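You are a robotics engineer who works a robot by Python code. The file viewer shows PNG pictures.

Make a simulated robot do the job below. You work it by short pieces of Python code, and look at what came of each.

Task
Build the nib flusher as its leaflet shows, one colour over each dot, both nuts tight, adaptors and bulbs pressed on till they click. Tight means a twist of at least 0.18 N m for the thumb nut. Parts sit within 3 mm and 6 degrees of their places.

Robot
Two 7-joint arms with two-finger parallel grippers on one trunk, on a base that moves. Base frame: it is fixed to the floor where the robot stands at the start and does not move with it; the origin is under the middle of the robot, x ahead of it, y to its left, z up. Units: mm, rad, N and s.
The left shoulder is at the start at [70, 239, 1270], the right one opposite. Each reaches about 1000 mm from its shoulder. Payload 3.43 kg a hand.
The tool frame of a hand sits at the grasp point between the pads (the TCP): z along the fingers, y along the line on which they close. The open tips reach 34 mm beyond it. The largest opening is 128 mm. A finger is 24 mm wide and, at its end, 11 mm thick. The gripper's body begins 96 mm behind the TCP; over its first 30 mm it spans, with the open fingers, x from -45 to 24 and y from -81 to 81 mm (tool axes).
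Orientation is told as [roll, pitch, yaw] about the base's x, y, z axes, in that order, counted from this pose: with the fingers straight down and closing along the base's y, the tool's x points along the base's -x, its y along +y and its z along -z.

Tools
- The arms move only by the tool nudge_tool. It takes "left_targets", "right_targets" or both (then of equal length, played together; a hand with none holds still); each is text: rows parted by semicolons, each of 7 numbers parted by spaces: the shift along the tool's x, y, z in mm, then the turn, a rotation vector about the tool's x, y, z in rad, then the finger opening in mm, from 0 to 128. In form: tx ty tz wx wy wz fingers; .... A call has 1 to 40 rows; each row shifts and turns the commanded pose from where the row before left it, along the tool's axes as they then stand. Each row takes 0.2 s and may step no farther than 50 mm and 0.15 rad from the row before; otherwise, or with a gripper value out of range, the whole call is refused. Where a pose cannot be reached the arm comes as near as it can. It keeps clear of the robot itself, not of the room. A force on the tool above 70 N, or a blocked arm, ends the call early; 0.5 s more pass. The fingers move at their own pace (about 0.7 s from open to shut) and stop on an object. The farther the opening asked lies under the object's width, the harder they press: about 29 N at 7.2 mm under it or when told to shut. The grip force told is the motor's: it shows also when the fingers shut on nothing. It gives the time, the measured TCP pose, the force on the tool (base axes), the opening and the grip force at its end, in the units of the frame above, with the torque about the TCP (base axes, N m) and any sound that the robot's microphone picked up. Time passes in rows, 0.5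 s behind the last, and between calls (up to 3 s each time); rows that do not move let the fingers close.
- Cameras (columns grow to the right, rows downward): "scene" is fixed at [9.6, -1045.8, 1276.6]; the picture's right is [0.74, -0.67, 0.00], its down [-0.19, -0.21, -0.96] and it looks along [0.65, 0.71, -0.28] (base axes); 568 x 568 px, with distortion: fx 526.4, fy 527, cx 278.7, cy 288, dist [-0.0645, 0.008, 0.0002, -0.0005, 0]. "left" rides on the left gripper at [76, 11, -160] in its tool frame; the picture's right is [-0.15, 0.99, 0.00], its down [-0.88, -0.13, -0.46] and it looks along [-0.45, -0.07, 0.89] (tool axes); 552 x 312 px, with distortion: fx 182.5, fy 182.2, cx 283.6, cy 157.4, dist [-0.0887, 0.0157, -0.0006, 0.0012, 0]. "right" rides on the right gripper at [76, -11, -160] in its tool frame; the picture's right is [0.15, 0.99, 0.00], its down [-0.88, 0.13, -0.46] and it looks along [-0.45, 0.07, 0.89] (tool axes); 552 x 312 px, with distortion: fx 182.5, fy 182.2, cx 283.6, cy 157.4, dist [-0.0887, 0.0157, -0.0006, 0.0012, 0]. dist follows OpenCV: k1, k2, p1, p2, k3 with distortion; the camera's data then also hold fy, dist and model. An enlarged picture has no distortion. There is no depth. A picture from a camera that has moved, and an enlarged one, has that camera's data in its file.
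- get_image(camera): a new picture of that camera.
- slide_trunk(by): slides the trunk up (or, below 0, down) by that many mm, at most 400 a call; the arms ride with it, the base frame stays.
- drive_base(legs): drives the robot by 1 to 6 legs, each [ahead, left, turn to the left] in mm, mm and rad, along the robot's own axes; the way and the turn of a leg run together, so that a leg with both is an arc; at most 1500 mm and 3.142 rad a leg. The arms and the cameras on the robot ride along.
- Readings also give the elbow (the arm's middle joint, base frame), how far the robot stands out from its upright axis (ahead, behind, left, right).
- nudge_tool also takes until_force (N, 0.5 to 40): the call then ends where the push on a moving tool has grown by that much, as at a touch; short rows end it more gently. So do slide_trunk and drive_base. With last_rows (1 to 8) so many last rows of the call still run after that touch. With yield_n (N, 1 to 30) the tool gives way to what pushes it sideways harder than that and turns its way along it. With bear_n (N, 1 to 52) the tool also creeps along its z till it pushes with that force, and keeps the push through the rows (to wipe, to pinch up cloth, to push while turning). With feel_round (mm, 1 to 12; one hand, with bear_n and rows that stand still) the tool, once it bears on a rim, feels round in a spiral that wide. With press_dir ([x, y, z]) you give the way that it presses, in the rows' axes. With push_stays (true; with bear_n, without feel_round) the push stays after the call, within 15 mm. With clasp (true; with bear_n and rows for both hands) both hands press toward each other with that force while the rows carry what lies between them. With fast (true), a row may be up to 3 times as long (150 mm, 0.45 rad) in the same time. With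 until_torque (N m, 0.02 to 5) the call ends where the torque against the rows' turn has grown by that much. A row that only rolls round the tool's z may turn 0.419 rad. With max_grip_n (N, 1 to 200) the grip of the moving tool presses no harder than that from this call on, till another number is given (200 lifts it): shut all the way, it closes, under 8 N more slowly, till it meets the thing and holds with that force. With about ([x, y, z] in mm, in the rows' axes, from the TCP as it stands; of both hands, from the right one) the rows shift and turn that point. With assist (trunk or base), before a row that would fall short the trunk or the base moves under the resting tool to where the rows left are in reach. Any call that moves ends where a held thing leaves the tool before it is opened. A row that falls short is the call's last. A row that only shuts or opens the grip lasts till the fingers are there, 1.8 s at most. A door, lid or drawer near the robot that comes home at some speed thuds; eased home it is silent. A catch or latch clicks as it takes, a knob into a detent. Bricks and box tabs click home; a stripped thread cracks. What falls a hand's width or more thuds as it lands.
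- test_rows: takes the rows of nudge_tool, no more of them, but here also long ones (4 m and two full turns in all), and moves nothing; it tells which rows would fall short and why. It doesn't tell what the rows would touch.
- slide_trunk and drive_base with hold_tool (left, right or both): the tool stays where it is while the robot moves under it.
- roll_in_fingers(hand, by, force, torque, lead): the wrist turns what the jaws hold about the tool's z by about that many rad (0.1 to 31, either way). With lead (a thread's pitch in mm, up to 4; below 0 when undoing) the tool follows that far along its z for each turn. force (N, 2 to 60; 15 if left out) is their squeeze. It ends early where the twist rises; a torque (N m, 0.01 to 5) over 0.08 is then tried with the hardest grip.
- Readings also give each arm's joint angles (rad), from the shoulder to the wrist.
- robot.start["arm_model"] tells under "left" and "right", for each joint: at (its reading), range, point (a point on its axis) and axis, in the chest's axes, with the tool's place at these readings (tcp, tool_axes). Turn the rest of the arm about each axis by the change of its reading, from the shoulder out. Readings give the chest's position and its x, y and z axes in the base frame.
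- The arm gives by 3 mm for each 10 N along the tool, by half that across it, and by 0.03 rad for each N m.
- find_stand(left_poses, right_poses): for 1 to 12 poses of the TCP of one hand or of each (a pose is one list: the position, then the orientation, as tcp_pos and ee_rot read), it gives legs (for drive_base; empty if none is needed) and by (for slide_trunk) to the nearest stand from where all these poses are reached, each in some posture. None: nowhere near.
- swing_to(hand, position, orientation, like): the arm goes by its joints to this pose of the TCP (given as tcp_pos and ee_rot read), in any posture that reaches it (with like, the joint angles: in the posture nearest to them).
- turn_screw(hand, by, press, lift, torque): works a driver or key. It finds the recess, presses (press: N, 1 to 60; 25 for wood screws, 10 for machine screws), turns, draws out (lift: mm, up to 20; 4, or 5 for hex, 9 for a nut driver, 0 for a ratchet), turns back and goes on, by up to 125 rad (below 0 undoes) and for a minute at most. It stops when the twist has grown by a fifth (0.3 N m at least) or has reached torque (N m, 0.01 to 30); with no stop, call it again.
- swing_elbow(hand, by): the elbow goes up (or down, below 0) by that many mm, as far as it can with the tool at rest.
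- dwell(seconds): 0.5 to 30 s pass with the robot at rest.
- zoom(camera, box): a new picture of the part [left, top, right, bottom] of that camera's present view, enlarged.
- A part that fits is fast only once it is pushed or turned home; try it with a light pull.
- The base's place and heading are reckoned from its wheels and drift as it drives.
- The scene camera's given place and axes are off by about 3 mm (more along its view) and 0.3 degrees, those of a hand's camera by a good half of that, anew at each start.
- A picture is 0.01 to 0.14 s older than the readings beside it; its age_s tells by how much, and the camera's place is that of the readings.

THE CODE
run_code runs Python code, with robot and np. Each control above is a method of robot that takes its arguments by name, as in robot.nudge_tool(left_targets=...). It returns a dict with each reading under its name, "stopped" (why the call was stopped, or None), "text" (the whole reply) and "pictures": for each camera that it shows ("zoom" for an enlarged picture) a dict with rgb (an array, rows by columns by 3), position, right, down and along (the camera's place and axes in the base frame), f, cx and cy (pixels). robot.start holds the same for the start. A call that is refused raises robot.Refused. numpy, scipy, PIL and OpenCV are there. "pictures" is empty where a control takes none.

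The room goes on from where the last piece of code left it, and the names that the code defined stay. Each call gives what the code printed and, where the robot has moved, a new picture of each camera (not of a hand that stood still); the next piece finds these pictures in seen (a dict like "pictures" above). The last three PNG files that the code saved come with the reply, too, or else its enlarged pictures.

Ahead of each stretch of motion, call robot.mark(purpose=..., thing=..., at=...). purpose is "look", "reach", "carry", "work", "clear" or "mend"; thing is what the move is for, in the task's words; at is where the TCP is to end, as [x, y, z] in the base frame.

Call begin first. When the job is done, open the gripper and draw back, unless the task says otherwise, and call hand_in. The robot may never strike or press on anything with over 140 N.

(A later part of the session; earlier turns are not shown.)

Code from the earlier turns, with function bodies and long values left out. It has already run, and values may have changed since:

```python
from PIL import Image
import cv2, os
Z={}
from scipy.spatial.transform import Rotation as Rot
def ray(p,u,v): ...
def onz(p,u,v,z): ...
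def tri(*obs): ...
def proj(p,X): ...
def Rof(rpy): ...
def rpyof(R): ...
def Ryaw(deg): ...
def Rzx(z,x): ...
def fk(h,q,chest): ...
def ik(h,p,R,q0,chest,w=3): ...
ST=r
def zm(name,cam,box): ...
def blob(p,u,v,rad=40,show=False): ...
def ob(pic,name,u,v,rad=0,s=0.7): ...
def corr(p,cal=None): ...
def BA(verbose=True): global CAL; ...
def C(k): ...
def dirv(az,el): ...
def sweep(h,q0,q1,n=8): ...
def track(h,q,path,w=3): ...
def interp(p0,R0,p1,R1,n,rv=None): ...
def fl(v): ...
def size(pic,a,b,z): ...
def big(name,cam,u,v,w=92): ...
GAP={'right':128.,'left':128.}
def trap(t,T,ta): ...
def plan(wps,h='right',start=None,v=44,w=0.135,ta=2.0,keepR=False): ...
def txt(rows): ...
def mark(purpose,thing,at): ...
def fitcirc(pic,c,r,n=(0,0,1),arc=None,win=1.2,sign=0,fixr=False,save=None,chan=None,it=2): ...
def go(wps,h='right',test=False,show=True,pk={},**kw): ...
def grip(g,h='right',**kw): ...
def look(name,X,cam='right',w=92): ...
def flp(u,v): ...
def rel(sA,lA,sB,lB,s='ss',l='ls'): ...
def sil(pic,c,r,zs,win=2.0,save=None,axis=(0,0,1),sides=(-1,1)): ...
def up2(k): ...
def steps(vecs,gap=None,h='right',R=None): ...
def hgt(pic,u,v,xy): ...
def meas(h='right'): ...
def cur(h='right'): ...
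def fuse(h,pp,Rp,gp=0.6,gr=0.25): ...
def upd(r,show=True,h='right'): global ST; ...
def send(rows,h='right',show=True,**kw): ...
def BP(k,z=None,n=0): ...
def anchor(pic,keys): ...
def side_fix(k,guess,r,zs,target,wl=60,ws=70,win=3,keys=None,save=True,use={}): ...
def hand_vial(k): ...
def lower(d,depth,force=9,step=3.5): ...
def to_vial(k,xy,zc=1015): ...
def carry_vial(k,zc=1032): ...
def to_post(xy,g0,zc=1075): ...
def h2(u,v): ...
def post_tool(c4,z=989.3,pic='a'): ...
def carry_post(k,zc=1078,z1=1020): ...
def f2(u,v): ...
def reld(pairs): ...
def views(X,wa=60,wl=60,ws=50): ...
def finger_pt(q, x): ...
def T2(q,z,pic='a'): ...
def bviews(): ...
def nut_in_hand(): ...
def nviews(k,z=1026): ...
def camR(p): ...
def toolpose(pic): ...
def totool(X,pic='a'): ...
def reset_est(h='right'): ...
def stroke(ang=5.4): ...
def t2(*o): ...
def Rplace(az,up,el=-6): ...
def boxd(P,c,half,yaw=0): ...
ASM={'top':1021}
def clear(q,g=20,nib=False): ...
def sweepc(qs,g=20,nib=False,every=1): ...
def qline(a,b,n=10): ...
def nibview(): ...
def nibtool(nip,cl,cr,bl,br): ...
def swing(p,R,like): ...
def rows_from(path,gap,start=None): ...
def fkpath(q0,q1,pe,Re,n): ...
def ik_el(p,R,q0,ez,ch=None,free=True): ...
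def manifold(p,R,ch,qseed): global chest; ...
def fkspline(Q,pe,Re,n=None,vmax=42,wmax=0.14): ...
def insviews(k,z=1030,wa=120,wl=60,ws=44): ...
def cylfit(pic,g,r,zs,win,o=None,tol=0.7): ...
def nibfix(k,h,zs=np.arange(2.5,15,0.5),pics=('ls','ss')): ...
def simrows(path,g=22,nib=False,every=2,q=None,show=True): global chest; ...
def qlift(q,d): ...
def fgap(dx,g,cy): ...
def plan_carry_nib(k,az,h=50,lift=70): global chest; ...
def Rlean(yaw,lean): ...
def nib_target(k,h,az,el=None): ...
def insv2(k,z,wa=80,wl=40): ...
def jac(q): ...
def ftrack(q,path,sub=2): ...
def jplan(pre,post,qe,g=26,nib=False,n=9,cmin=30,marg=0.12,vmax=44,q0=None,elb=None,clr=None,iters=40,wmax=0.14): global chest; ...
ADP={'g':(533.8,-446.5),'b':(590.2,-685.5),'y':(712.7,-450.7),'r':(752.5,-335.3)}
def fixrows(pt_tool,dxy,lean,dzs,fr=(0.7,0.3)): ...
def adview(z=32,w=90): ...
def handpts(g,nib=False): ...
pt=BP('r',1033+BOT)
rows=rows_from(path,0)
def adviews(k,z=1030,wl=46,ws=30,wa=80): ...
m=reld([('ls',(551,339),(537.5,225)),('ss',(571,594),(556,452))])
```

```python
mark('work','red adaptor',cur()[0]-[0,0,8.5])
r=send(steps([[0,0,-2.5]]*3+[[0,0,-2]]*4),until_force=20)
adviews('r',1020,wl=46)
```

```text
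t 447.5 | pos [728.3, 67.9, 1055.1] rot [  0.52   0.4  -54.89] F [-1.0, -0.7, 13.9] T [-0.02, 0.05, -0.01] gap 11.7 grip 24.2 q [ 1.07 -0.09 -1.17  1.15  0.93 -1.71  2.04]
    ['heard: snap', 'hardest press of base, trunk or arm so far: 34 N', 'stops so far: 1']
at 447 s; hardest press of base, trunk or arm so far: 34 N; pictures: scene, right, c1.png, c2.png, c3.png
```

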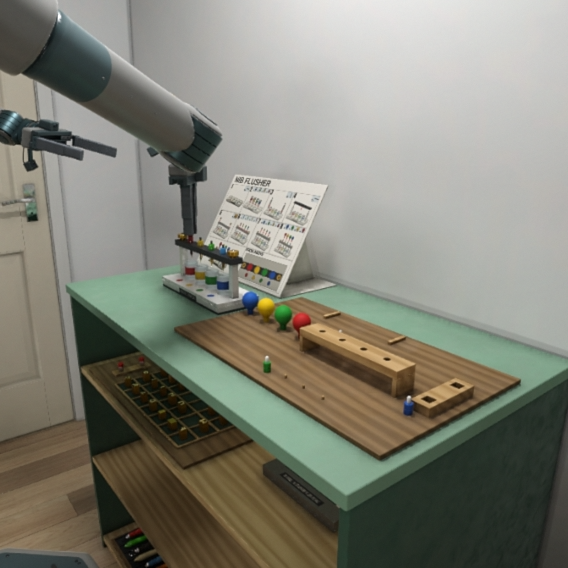

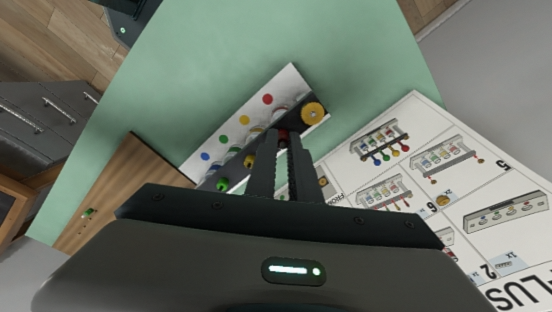

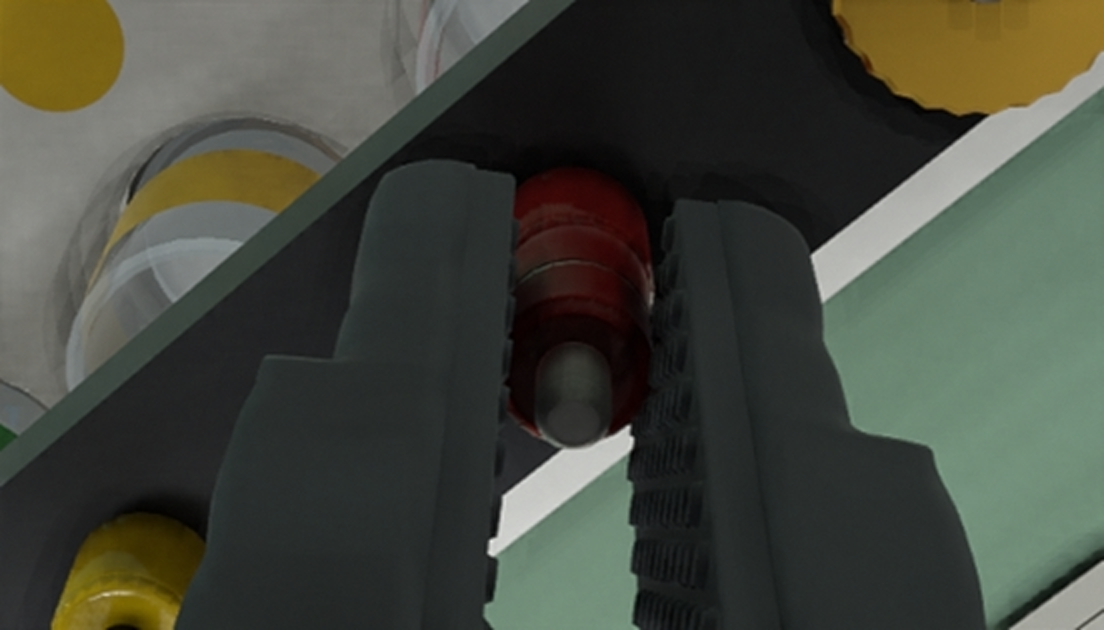

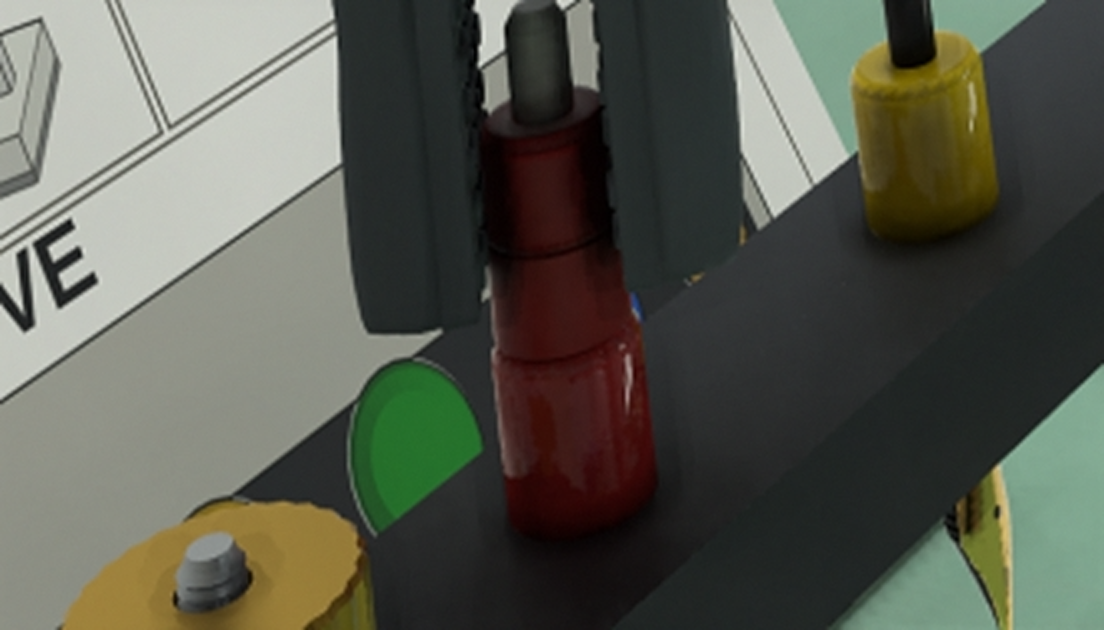

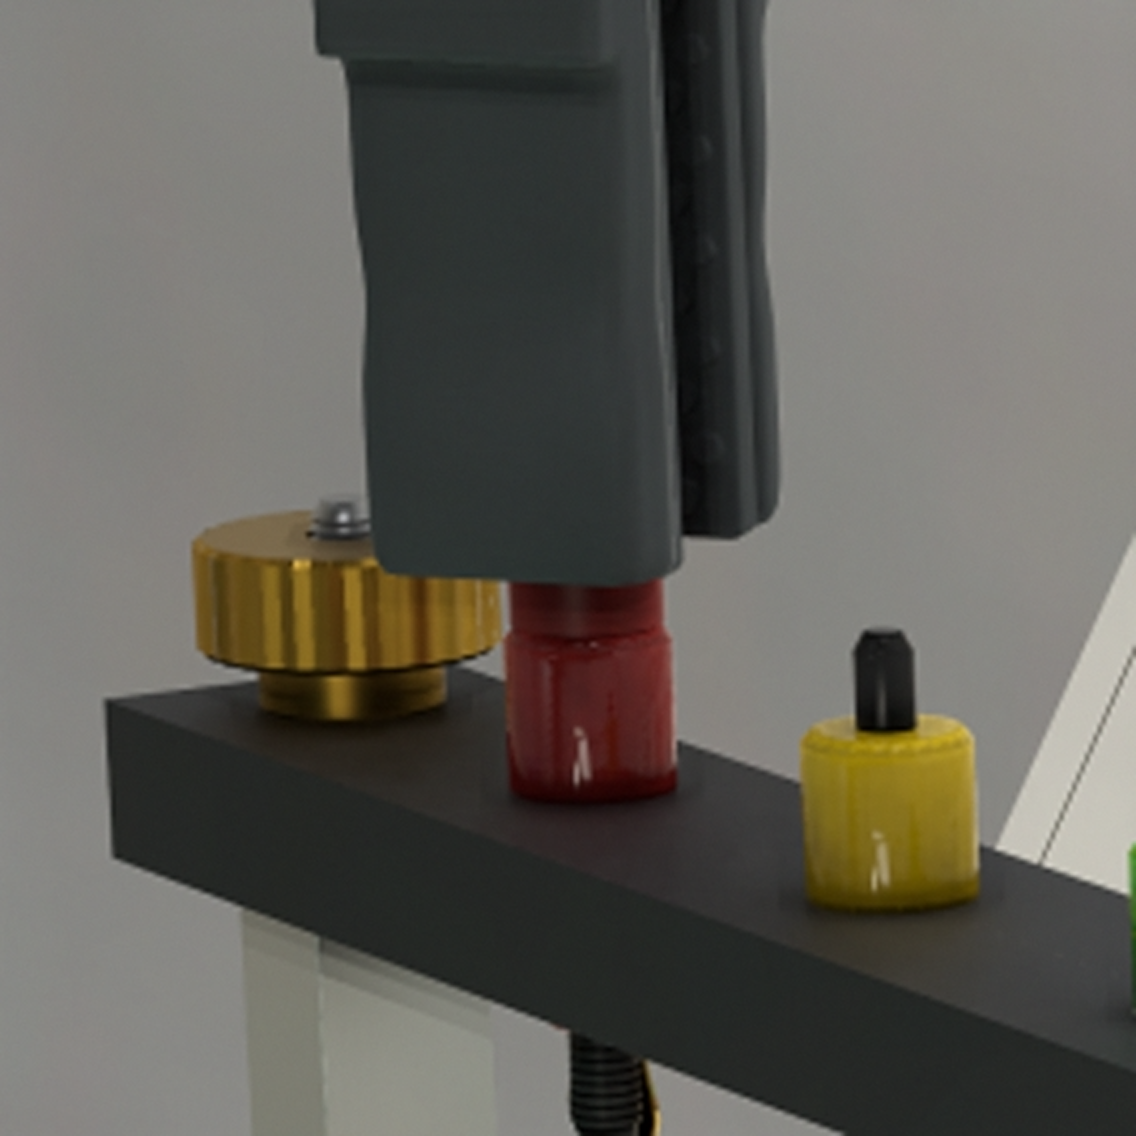

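```python
r=send(steps([[0,0,4.5],[0,0,4]])); reset_est(); GAP['right']=0
look('ss',BP('r',1003),'scene',36); Image.fromarray(up2('ss')).save('c1.png')
look('sb',(BP('y',975)+BP('g',975))/2,'scene',58); Image.fromarray(up2('sb')[330:830]).save('c2.png')
look('ls',BP('r',1010),'left',56); Image.fromarray(up2('ls')[::-1,::-1]).save('c3.png')
```

```text
t 448.1 | pos [728.6, 68.4, 1057.6] rot [  0.17   0.52 -54.83] F [-1.8, 0.3, 1.0] T [0.05, 0.1, 0.0] gap 11.7 grip 24.2 q [ 1.07 -0.09 -1.17  1.15  0.93 -1.72  2.04]
    ['hardest press of base, trunk or arm so far: 34 N', 'stops so far: 1']
at 448 s; hardest press of base, trunk or arm so far: 34 N; pictures: scene, c1.png, c2.png, c3.png
```

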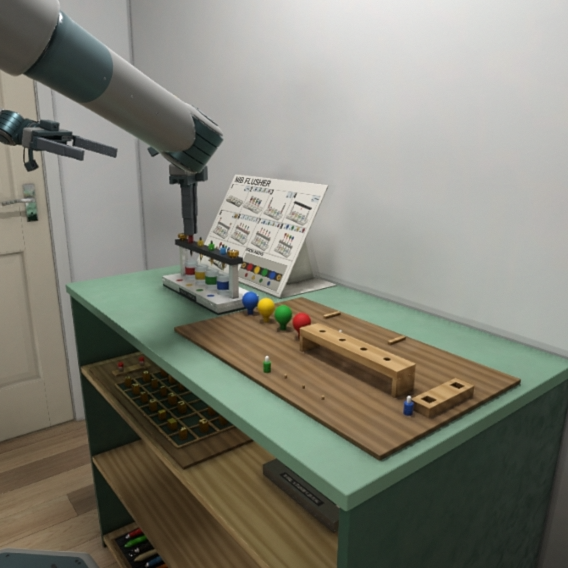

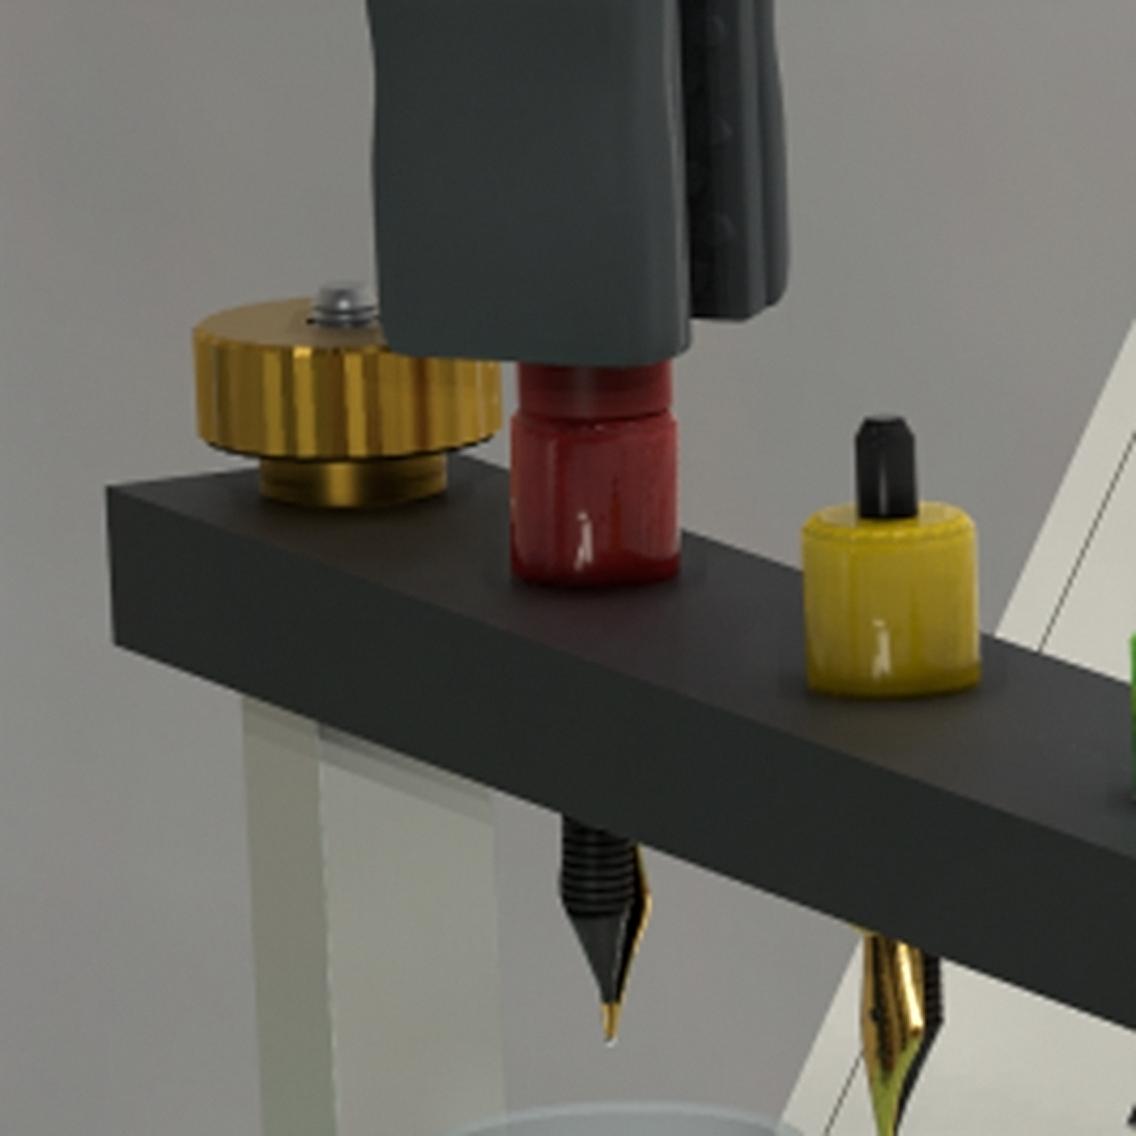

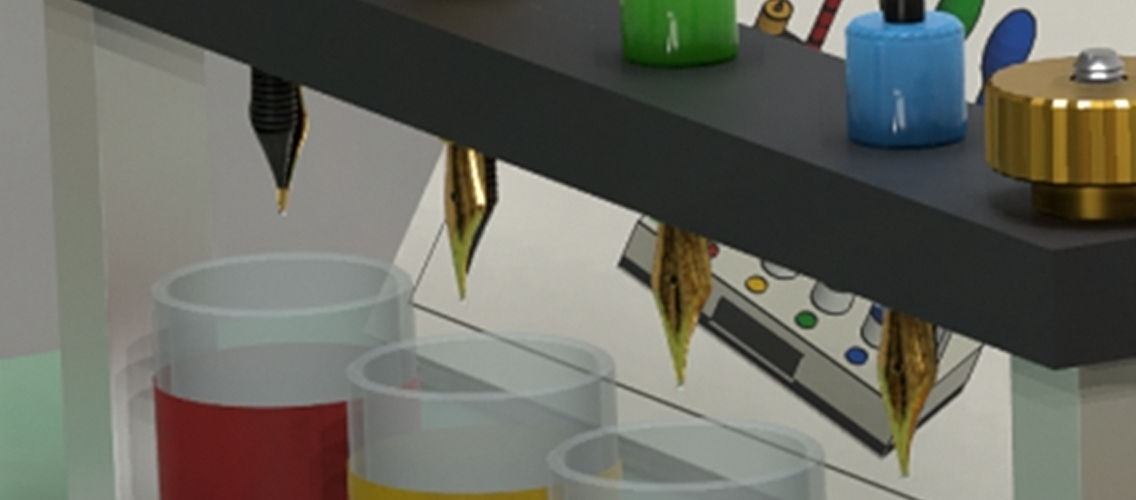

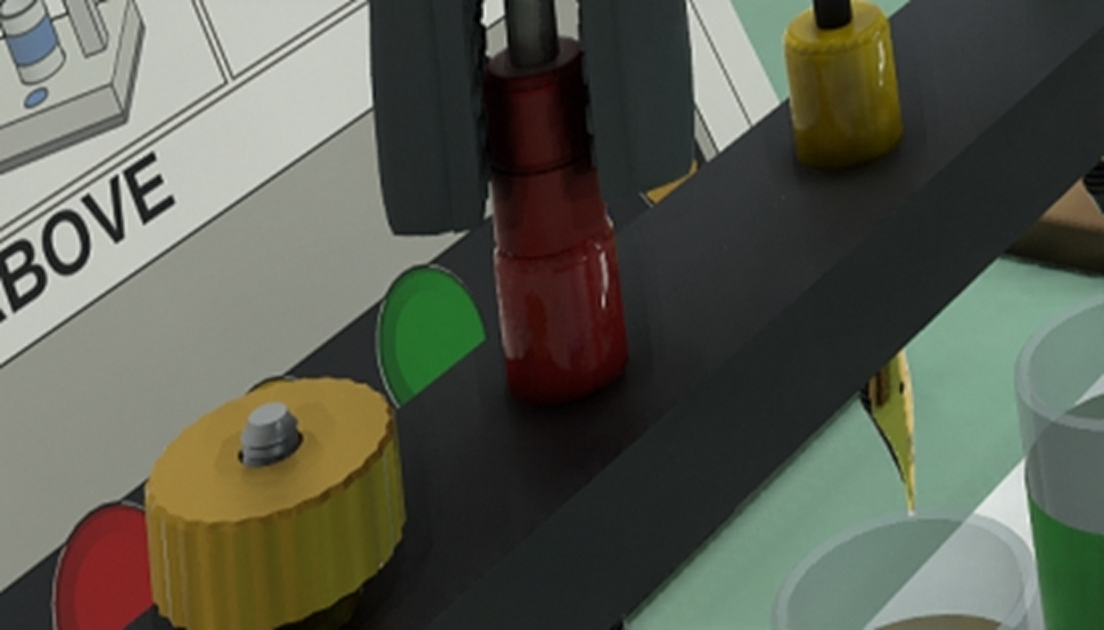

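```python
mark('work','red nib',cur()[0])
rows=steps([[-0.4,0.1,1.6]])+[[0,0,0,0,0,-a,0] for a in (0.15,0.28,0.35,0.35,0.35,0.35,0.35,0.3,0.22,0.13)]
print(robot.test_rows(right_targets=txt(np.array(rows)))['text'])
r=send(rows,until_force=5)
look('ss',BP('r',1000),'scene',40); Image.fromarray(up2('ss')).save('c1.png')
look('ls',BP('r',1000),'left',70); Image.fromarray(up2('ls')[::-1,::-1]).save('c3.png')
```

```text
every row is in reach
t 451.1 | pos [727.9, 68.7, 1058.7] rot [ -0.06  -0.11 106.86] F [-0.1, 1.6, 0.3] T [0.0, 0.02, 0.01] gap 11.7 grip 24.4 q [ 1.26 -0.05 -1.5   1.16  1.25 -1.51 -0.66]
    ['hardest press of base, trunk or arm so far: 34 N', 'stops so far: 1']
at 451 s; hardest press of base, trunk or arm so far: 34 N; pictures: scene, right, c1.png, c3.png
```

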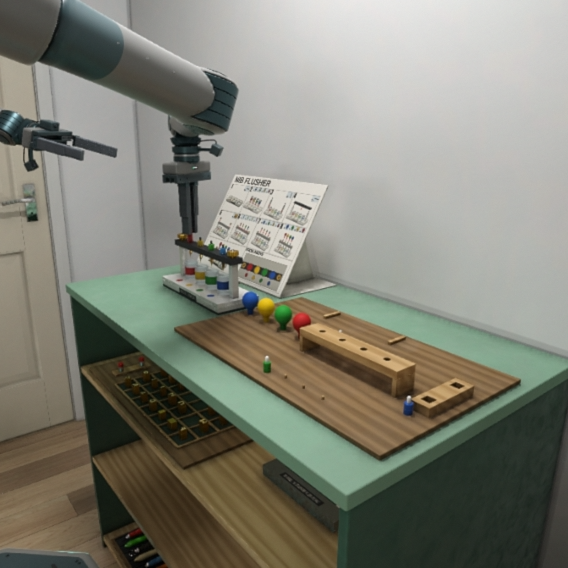

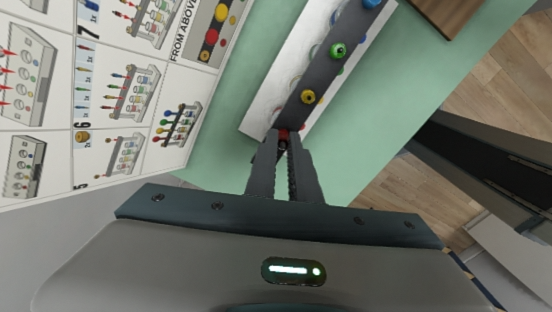

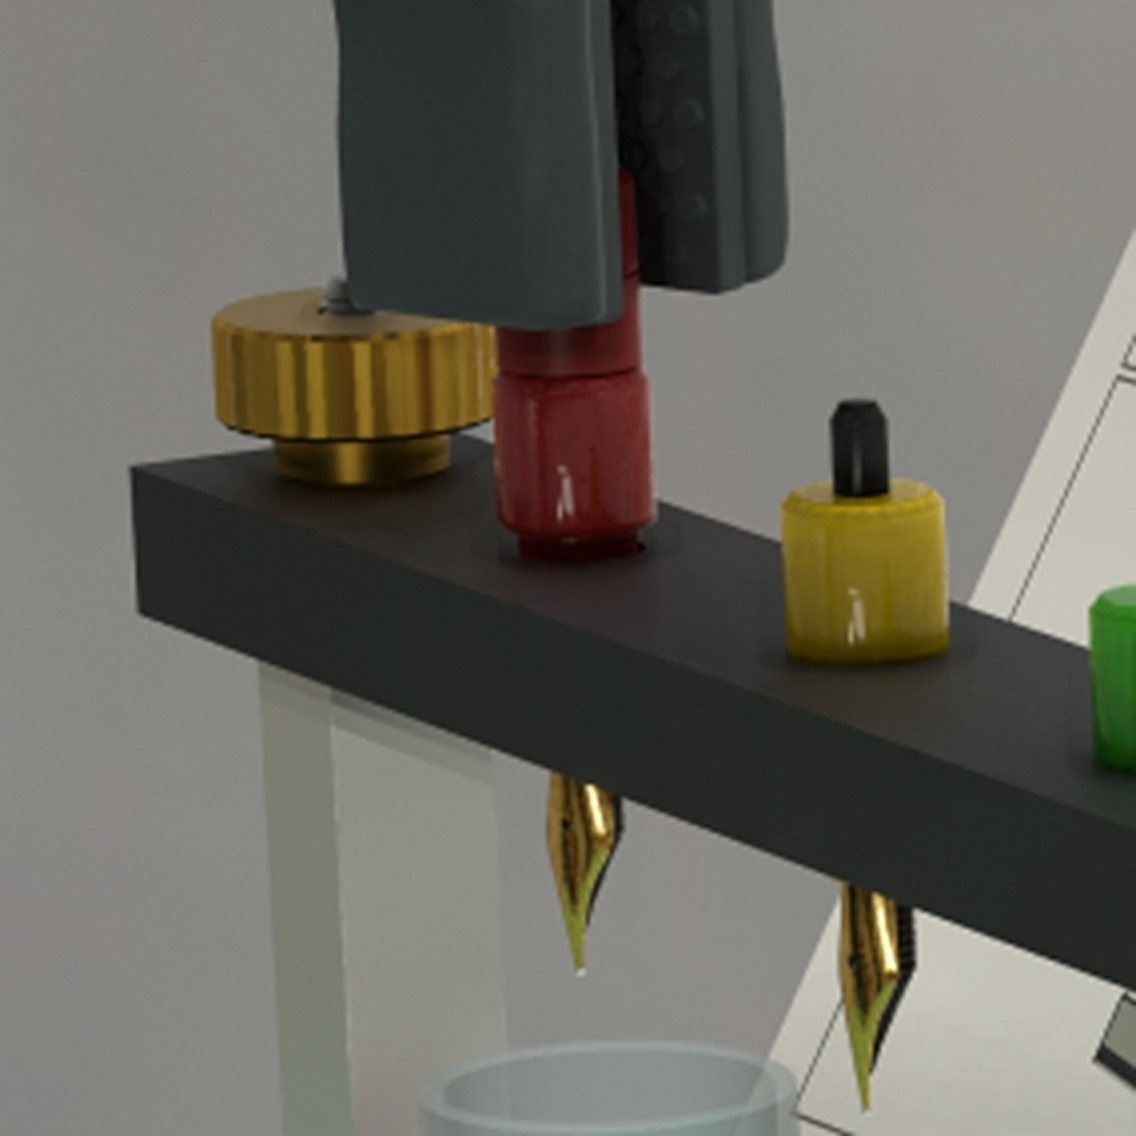

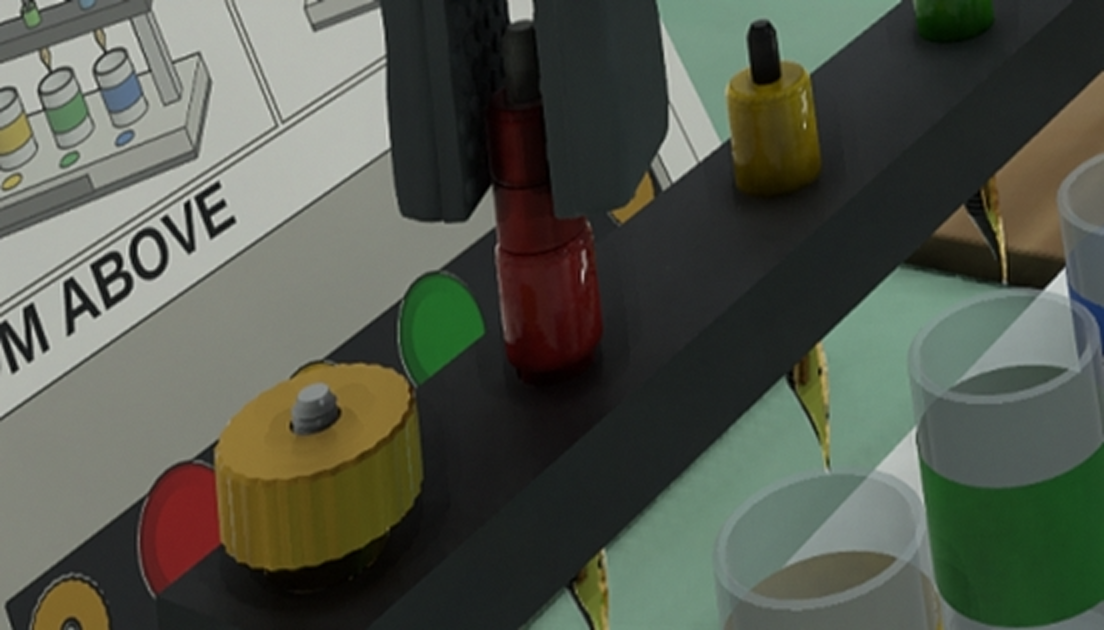

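```python
def bladepics(ks='ry',dz={'r':2.3}):
    A=[];B=[]
    for k in ks:
        X=BP(k,974+dz.get(k,0))
        for nm,cam,w,L in (('bs'+k,'scene',24,A),('bl'+k,'left',30,B)):
            acc=None
            for i in range(4):
                look(nm,X,cam,w); im=Z[nm]['rgb'].astype(float); acc=im if acc is None else acc+im
            im=acc/4; p=C(nm)
            # rectify: a view of the upright plane through the nib's axis, 24 px per mm
            d=X-p['position']; e=np.array([d[1],-d[0],0]); e/=np.linalg.norm(e)
            xs=(np.arange(400)-200)/24; zs=(280-np.arange(620))/24
            G=X+xs[None,:,None]*e+zs[:,None,None]*np.array([0,0,1.]); D=G-p['position']; dep=D@np.array(p['along'])
            u=p['cx']+p['f']*(D@np.array(p['right']))/dep; v=p['cy']+p['f']*(D@np.array(p['down']))/dep
            o=cv2.remap(im.astype(np.float32),u.astype(np.float32),v.astype(np.float32),cv2.INTER_CUBIC)
            L.append((255*(np.clip(o,0,255)/255)**0.75).astype(np.uint8)); print(nm,'view az',round(np.degrees(np.arctan2(-d[1],-d[0]))%360,1),'el',round(np.degrees(np.arcsin(-d[2]/np.linalg.norm(d))),1))
    Image.fromarray(np.vstack([np.hstack(A),np.hstack(B)])).save('c1.png')
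bladepics('rygb')
```

```text
bsr view az 237.3 el 12.7
blr view az 129.3 el 28.2
bsy view az 236.2 el 13.2
bly view az 124.4 el 26.3
bsg view az 235.1 el 13.7
blg view az 120.3 el 24.3
bsb view az 233.8 el 14.2
blb view az 116.8 el 22.5
at 451 s; hardest press of base, trunk or arm so far: 34 N; pictures: c1.png
```

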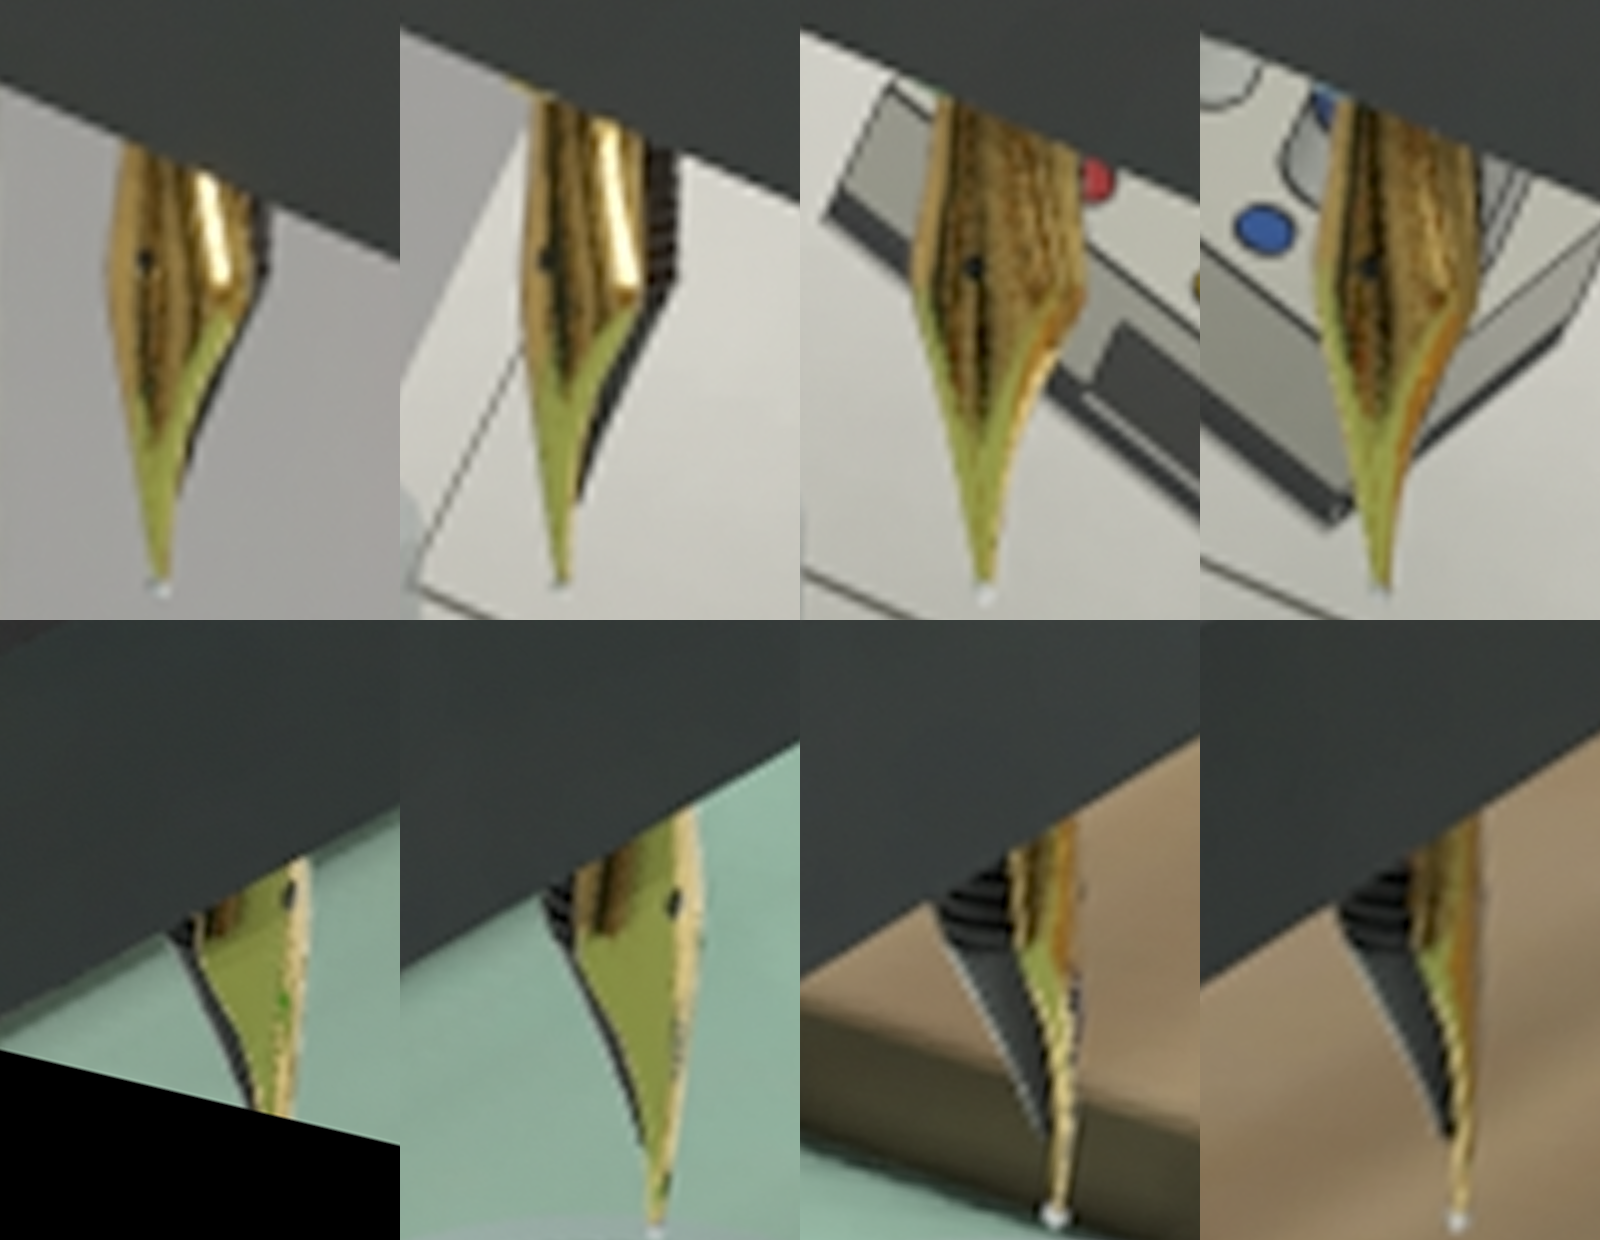

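```python
TW={'y':-5,'g':-31,'b':-25}
r=send([[0,0,1.0,0,0,0.144,0],[0,0,1.3,0,0,0.144,0]])
mark('clear','red adaptor',cur()[0])
grip(26)
bladepics('ry',{})
look('ss',BP('r',1022),'scene',40); Image.fromarray(up2('ss')).save('c2.png')
ASM['top']=1044
p,R=cur(); Re=Ryaw(100); pe=np.array([*ADP['y'],935.])
path=jplan([(p+[0,0,15],R),(p+[0,-2,32],R)],[(pe+[0,0,50],Re),(pe+[0,0,25],Re),(pe,Re)],[1.0,0.7,-1.3,1.5,1.1,-1.4,-0.8],g=28,cmin=30)
rows=rows_from(path,28); rows[:3,6]=26
print(len(rows),robot.test_rows(right_targets=txt(rows))['text'])
```

```text
t 452.9 | pos [728.5, 68.0, 1056.8] rot [-0.06 -0.11 90.81] F [1.0, -0.1, -0.3] T [-0.02, -0.02, -0.03] gap 11.7 grip 25.0 q [ 1.24 -0.05 -1.48  1.16  1.22 -1.53 -0.39]
    ['hardest press of base, trunk or arm so far: 34 N', 'stops so far: 1']
t 453.4 | pos [727.7, 66.4, 1056.4] rot [ 0.   -0.06 90.24] F [0.6, 0.1, 0.5] T [-0.02, -0.03, 0.01] gap 25.9 grip 0.0 q [ 1.24 -0.05 -1.48  1.16  1.22 -1.53 -0.38]
    ['hardest press of base, trunk or arm so far: 34 N', 'stops so far: 1']
bsr view az 237.3 el 12.8
blr view az 129.3 el 28.4
bsy view az 236.2 el 13.2
bly view az 124.4 el 26.3
cost 0.57 rows 17 margin 0.35
[ 728.   67. 1066.] zax [-0.  0. -1.] q [ 1.25 -0.05 -1.47  1.17  1.23 -1.55 -0.38] elb 1323 clear 1 3
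[ 728.   62. 1095.] zax [-0.01  0.01 -1.  ] q [ 1.29 -0.03 -1.44  1.21  1.26 -1.59 -0.36] elb 1338 clear 1 21
[ 739.   23. 1101.] zax [-0.07  0.08 -0.99] q [ 1.27  0.07 -1.39  1.24  1.33 -1.58 -0.44] elb 1333 clear 1 27
[ 748.  -19. 1106.] zax [-0.11  0.14 -0.98] q [ 1.26  0.17 -1.35  1.27  1.39 -1.57 -0.5 ] elb 1330 clear 1 33
[ 756.  -61. 1107.] zax [-0.13  0.18 -0.98] q [ 1.25  0.26 -1.31  1.3   1.42 -1.56 -0.56] elb 1327 clear 1 35
[ 762. -104. 1106.] zax [-0.13  0.21 -0.97] q [ 1.23  0.34 -1.29  1.33  1.45 -1.55 -0.63] elb 1324 clear 1 33
[ 765. -146. 1101.] zax [-0.13  0.23 -0.96] q [ 1.21  0.43 -1.27  1.35  1.47 -1.54 -0.68] elb 1321 clear 1 30
[ 764. -189. 1091.] zax [-0.12  0.24 -0.96] q [ 1.19  0.5  -1.26  1.37  1.47 -1.52 -0.74] elb 1318 clear 1 28
[ 760. -230. 1079.] zax [-0.11  0.24 -0.97] q [ 1.17  0.58 -1.26  1.4   1.47 -1.5  -0.8 ] elb 1315 clear 1 53
[ 754. -270. 1066.] zax [-0.1   0.22 -0.97] q [ 1.14  0.65 -1.26  1.42  1.46 -1.49 -0.86] elb 1313 clear 1 92
[ 747. -310. 1051.] zax [-0.08  0.19 -0.98] q [ 1.12  0.71 -1.27  1.44  1.43 -1.47 -0.92] elb 1312 clear 2 79
[ 738. -349. 1036.] zax [-0.07  0.15 -0.99] q [ 1.1   0.77 -1.28  1.46  1.4  -1.44 -0.97] elb 1312 clear 2 62
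[ 729. -388. 1018.] zax [-0.05  0.1  -0.99] q [ 1.07  0.82 -1.3   1.47  1.36 -1.41 -1.03] elb 1311 clear 2 44
[ 719. -426. 1003.] zax [-0.02  0.04 -1.  ] q [ 1.05  0.88 -1.32  1.49  1.3  -1.38 -1.1 ] elb 1313 clear 2 32
[ 711. -452.  974.] zax [ 0. -0. -1.] q [ 1.01  0.9  -1.35  1.48  1.24 -1.32 -1.16] elb 1306 clear 3 11
[ 712. -450.  945.] zax [-0.  0. -1.] q [ 0.98  0.87 -1.36  1.43  1.23 -1.27 -1.17] elb 1292 clear 3 6
[ 712. -451.  935.] zax [ 0.  0. -1.] q [ 0.97  0.86 -1.36  1.41  1.22 -1.26 -1.18] elb 1288 clear 3 6
17 every row is in reach
at 453 s; hardest press of base, trunk or arm so far: 34 N; pictures: scene, right, c1.png, c2.png
```

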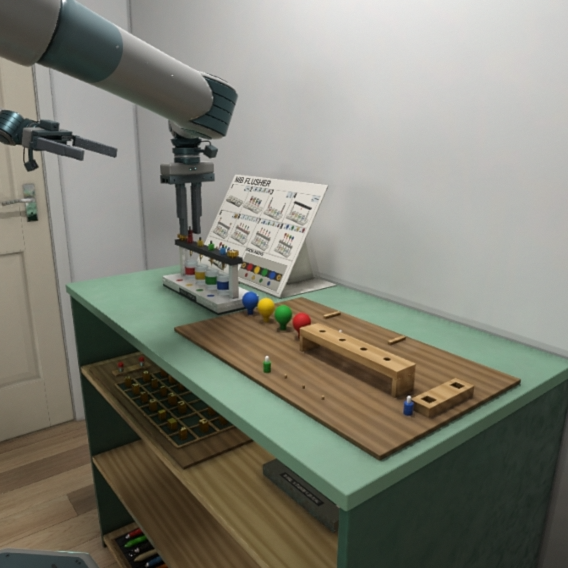

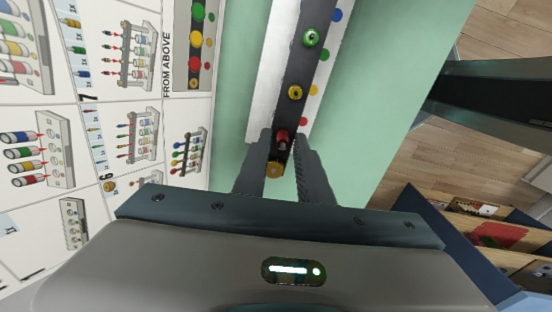

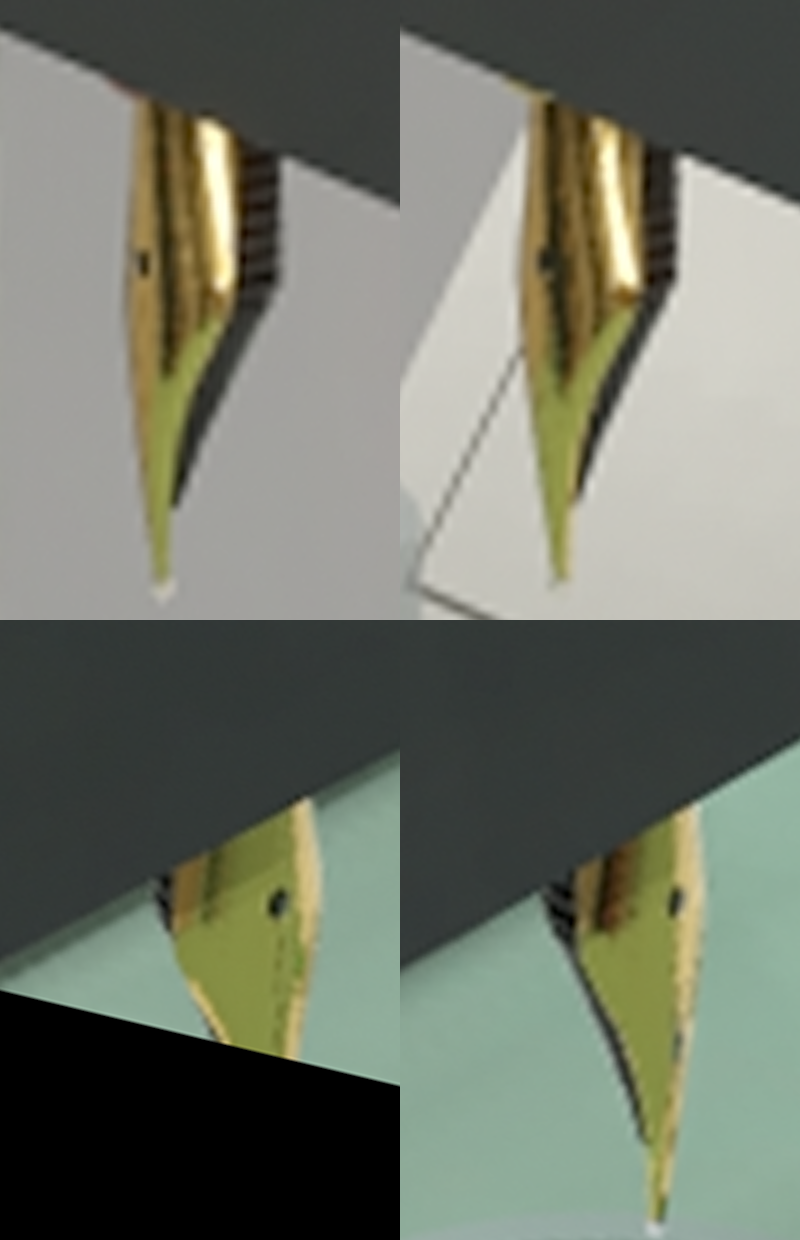

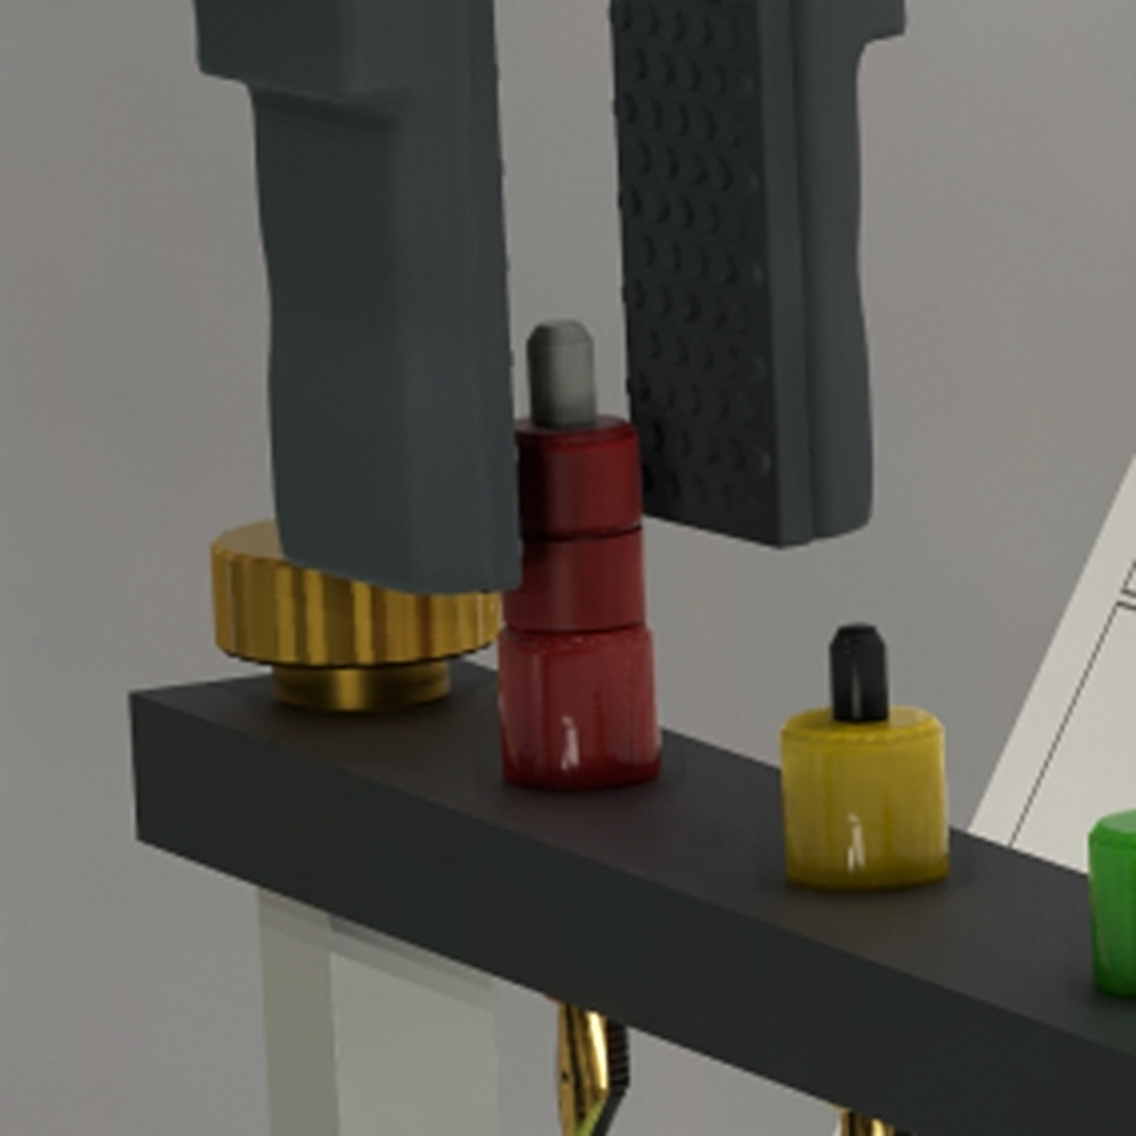

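```python
Re=Ryaw(150)
path=jplan([(p+[0,0,15],R),(p+[0,-2,32],R)],[(pe+[1,0,50],Re),(pe+[0,0,25],Re),(pe,Re)],[1.0,0.8,-1.3,1.5,1.2,-1.3,-2.0],g=27,cmin=30)
rows=rows_from(path,27); rows[:3,6]=26
t=robot.test_rows(right_targets=txt(rows))['text']; print(len(rows),t)
```

```text
cost 0.66 rows 17 margin 0.35
[ 728.   67. 1066.] zax [-0.  0. -1.] q [ 1.25 -0.05 -1.47  1.17  1.23 -1.55 -0.38] elb 1323 clear 1 3
[ 728.   63. 1096.] zax [-0.    0.01 -1.  ] q [ 1.29 -0.03 -1.45  1.21  1.26 -1.59 -0.36] elb 1338 clear 1 22
[ 734.   26. 1101.] zax [-0.06  0.05 -1.  ] q [ 1.28  0.06 -1.41  1.25  1.33 -1.59 -0.52] elb 1337 clear 1 27
[ 740.  -17. 1106.] zax [-0.1   0.09 -0.99] q [ 1.28  0.16 -1.39  1.3   1.38 -1.59 -0.67] elb 1337 clear 1 33
[ 745.  -59. 1110.] zax [-0.12  0.11 -0.99] q [ 1.28  0.25 -1.37  1.33  1.42 -1.59 -0.81] elb 1338 clear 1 36
[ 749. -103. 1108.] zax [-0.13  0.13 -0.98] q [ 1.27  0.33 -1.35  1.37  1.44 -1.58 -0.94] elb 1337 clear 1 34
[ 751. -146. 1103.] zax [-0.14  0.14 -0.98] q [ 1.25  0.42 -1.35  1.39  1.46 -1.58 -1.06] elb 1335 clear 1 29
[ 750. -188. 1093.] zax [-0.14  0.15 -0.98] q [ 1.23  0.5  -1.34  1.42  1.47 -1.56 -1.19] elb 1331 clear 1 34
[ 747. -229. 1081.] zax [-0.13  0.15 -0.98] q [ 1.21  0.57 -1.34  1.44  1.46 -1.53 -1.31] elb 1328 clear 1 54
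[ 743. -270. 1067.] zax [-0.12  0.15 -0.98] q [ 1.19  0.64 -1.34  1.46  1.45 -1.51 -1.42] elb 1326 clear 1 87
[ 738. -311. 1052.] zax [-0.1   0.13 -0.99] q [ 1.17  0.71 -1.35  1.47  1.43 -1.48 -1.54] elb 1324 clear 2 78
[ 732. -351. 1036.] zax [-0.08  0.1  -0.99] q [ 1.14  0.77 -1.36  1.48  1.4  -1.44 -1.66] elb 1324 clear 2 63
[ 725. -389. 1017.] zax [-0.05  0.07 -1.  ] q [ 1.12  0.83 -1.38  1.49  1.37 -1.4  -1.78] elb 1322 clear 2 43
[ 718. -429. 1004.] zax [-0.02  0.03 -1.  ] q [ 1.1   0.89 -1.4   1.5   1.32 -1.35 -1.92] elb 1324 clear 2 38
[ 712. -451.  974.] zax [ 0. -0. -1.] q [ 1.06  0.9  -1.42  1.48  1.27 -1.29 -2.02] elb 1316 clear 3 16
[ 712. -450.  945.] zax [-0.  0. -1.] q [ 1.02  0.88 -1.43  1.43  1.26 -1.24 -2.03] elb 1302 clear 3 12
[ 712. -451.  935.] zax [ 0.  0. -1.] q [ 1.01  0.87 -1.44  1.41  1.25 -1.22 -2.04] elb 1297 clear 3 12
17 every row is in reach
at 453 s; hardest press of base, trunk or arm so far: 34 N; pictures: scene
```

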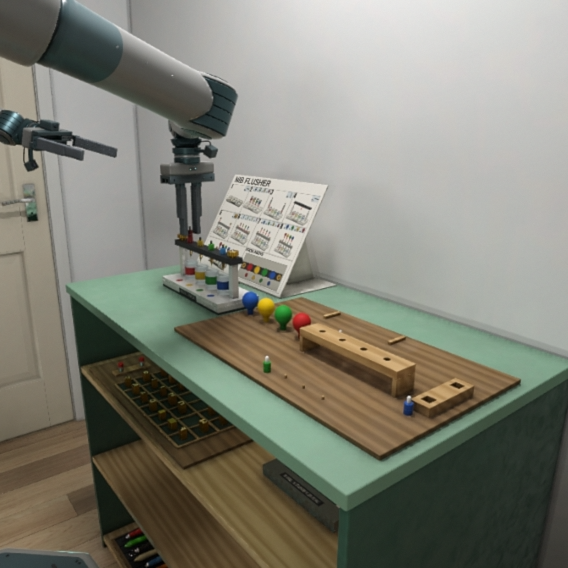

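```python
def soft(path):
    a,b=path[-3],path[-1]; out=path[:-2]
    for s in (0.42,0.75,0.94,1): out=out+[(a[0]+(b[0]-a[0])*s,Rot.from_rotvec(s*Rot.from_matrix(b[1]@a[1].T).as_rotvec()).as_matrix()@a[1])]
    return out
rows=rows_from(soft(path),27); rows[:3,6]=26
mark('reach','yellow adaptor',pe)
send(rows)
print(cur()[0]-pe, ST['right_elbow'])
adview()
```

```text
t 457.7 | pos [709.2, -450.6, 936.3] rot [  0.17   0.17 149.83] F [0.7, -0.2, -0.1] T [0.02, -0.01, -0.01] gap 26.7 grip 0.0 q [ 1.01  0.86 -1.43  1.41  1.25 -1.23 -2.04]
    ['hardest press of base, trunk or arm so far: 34 N', 'stops so far: 1']
[-1.68 -0.    0.91] [425.6, -592.5, 1294.3]
at 458 s; hardest press of base, trunk or arm so far: 34 N; pictures: scene, right, c1.png
```

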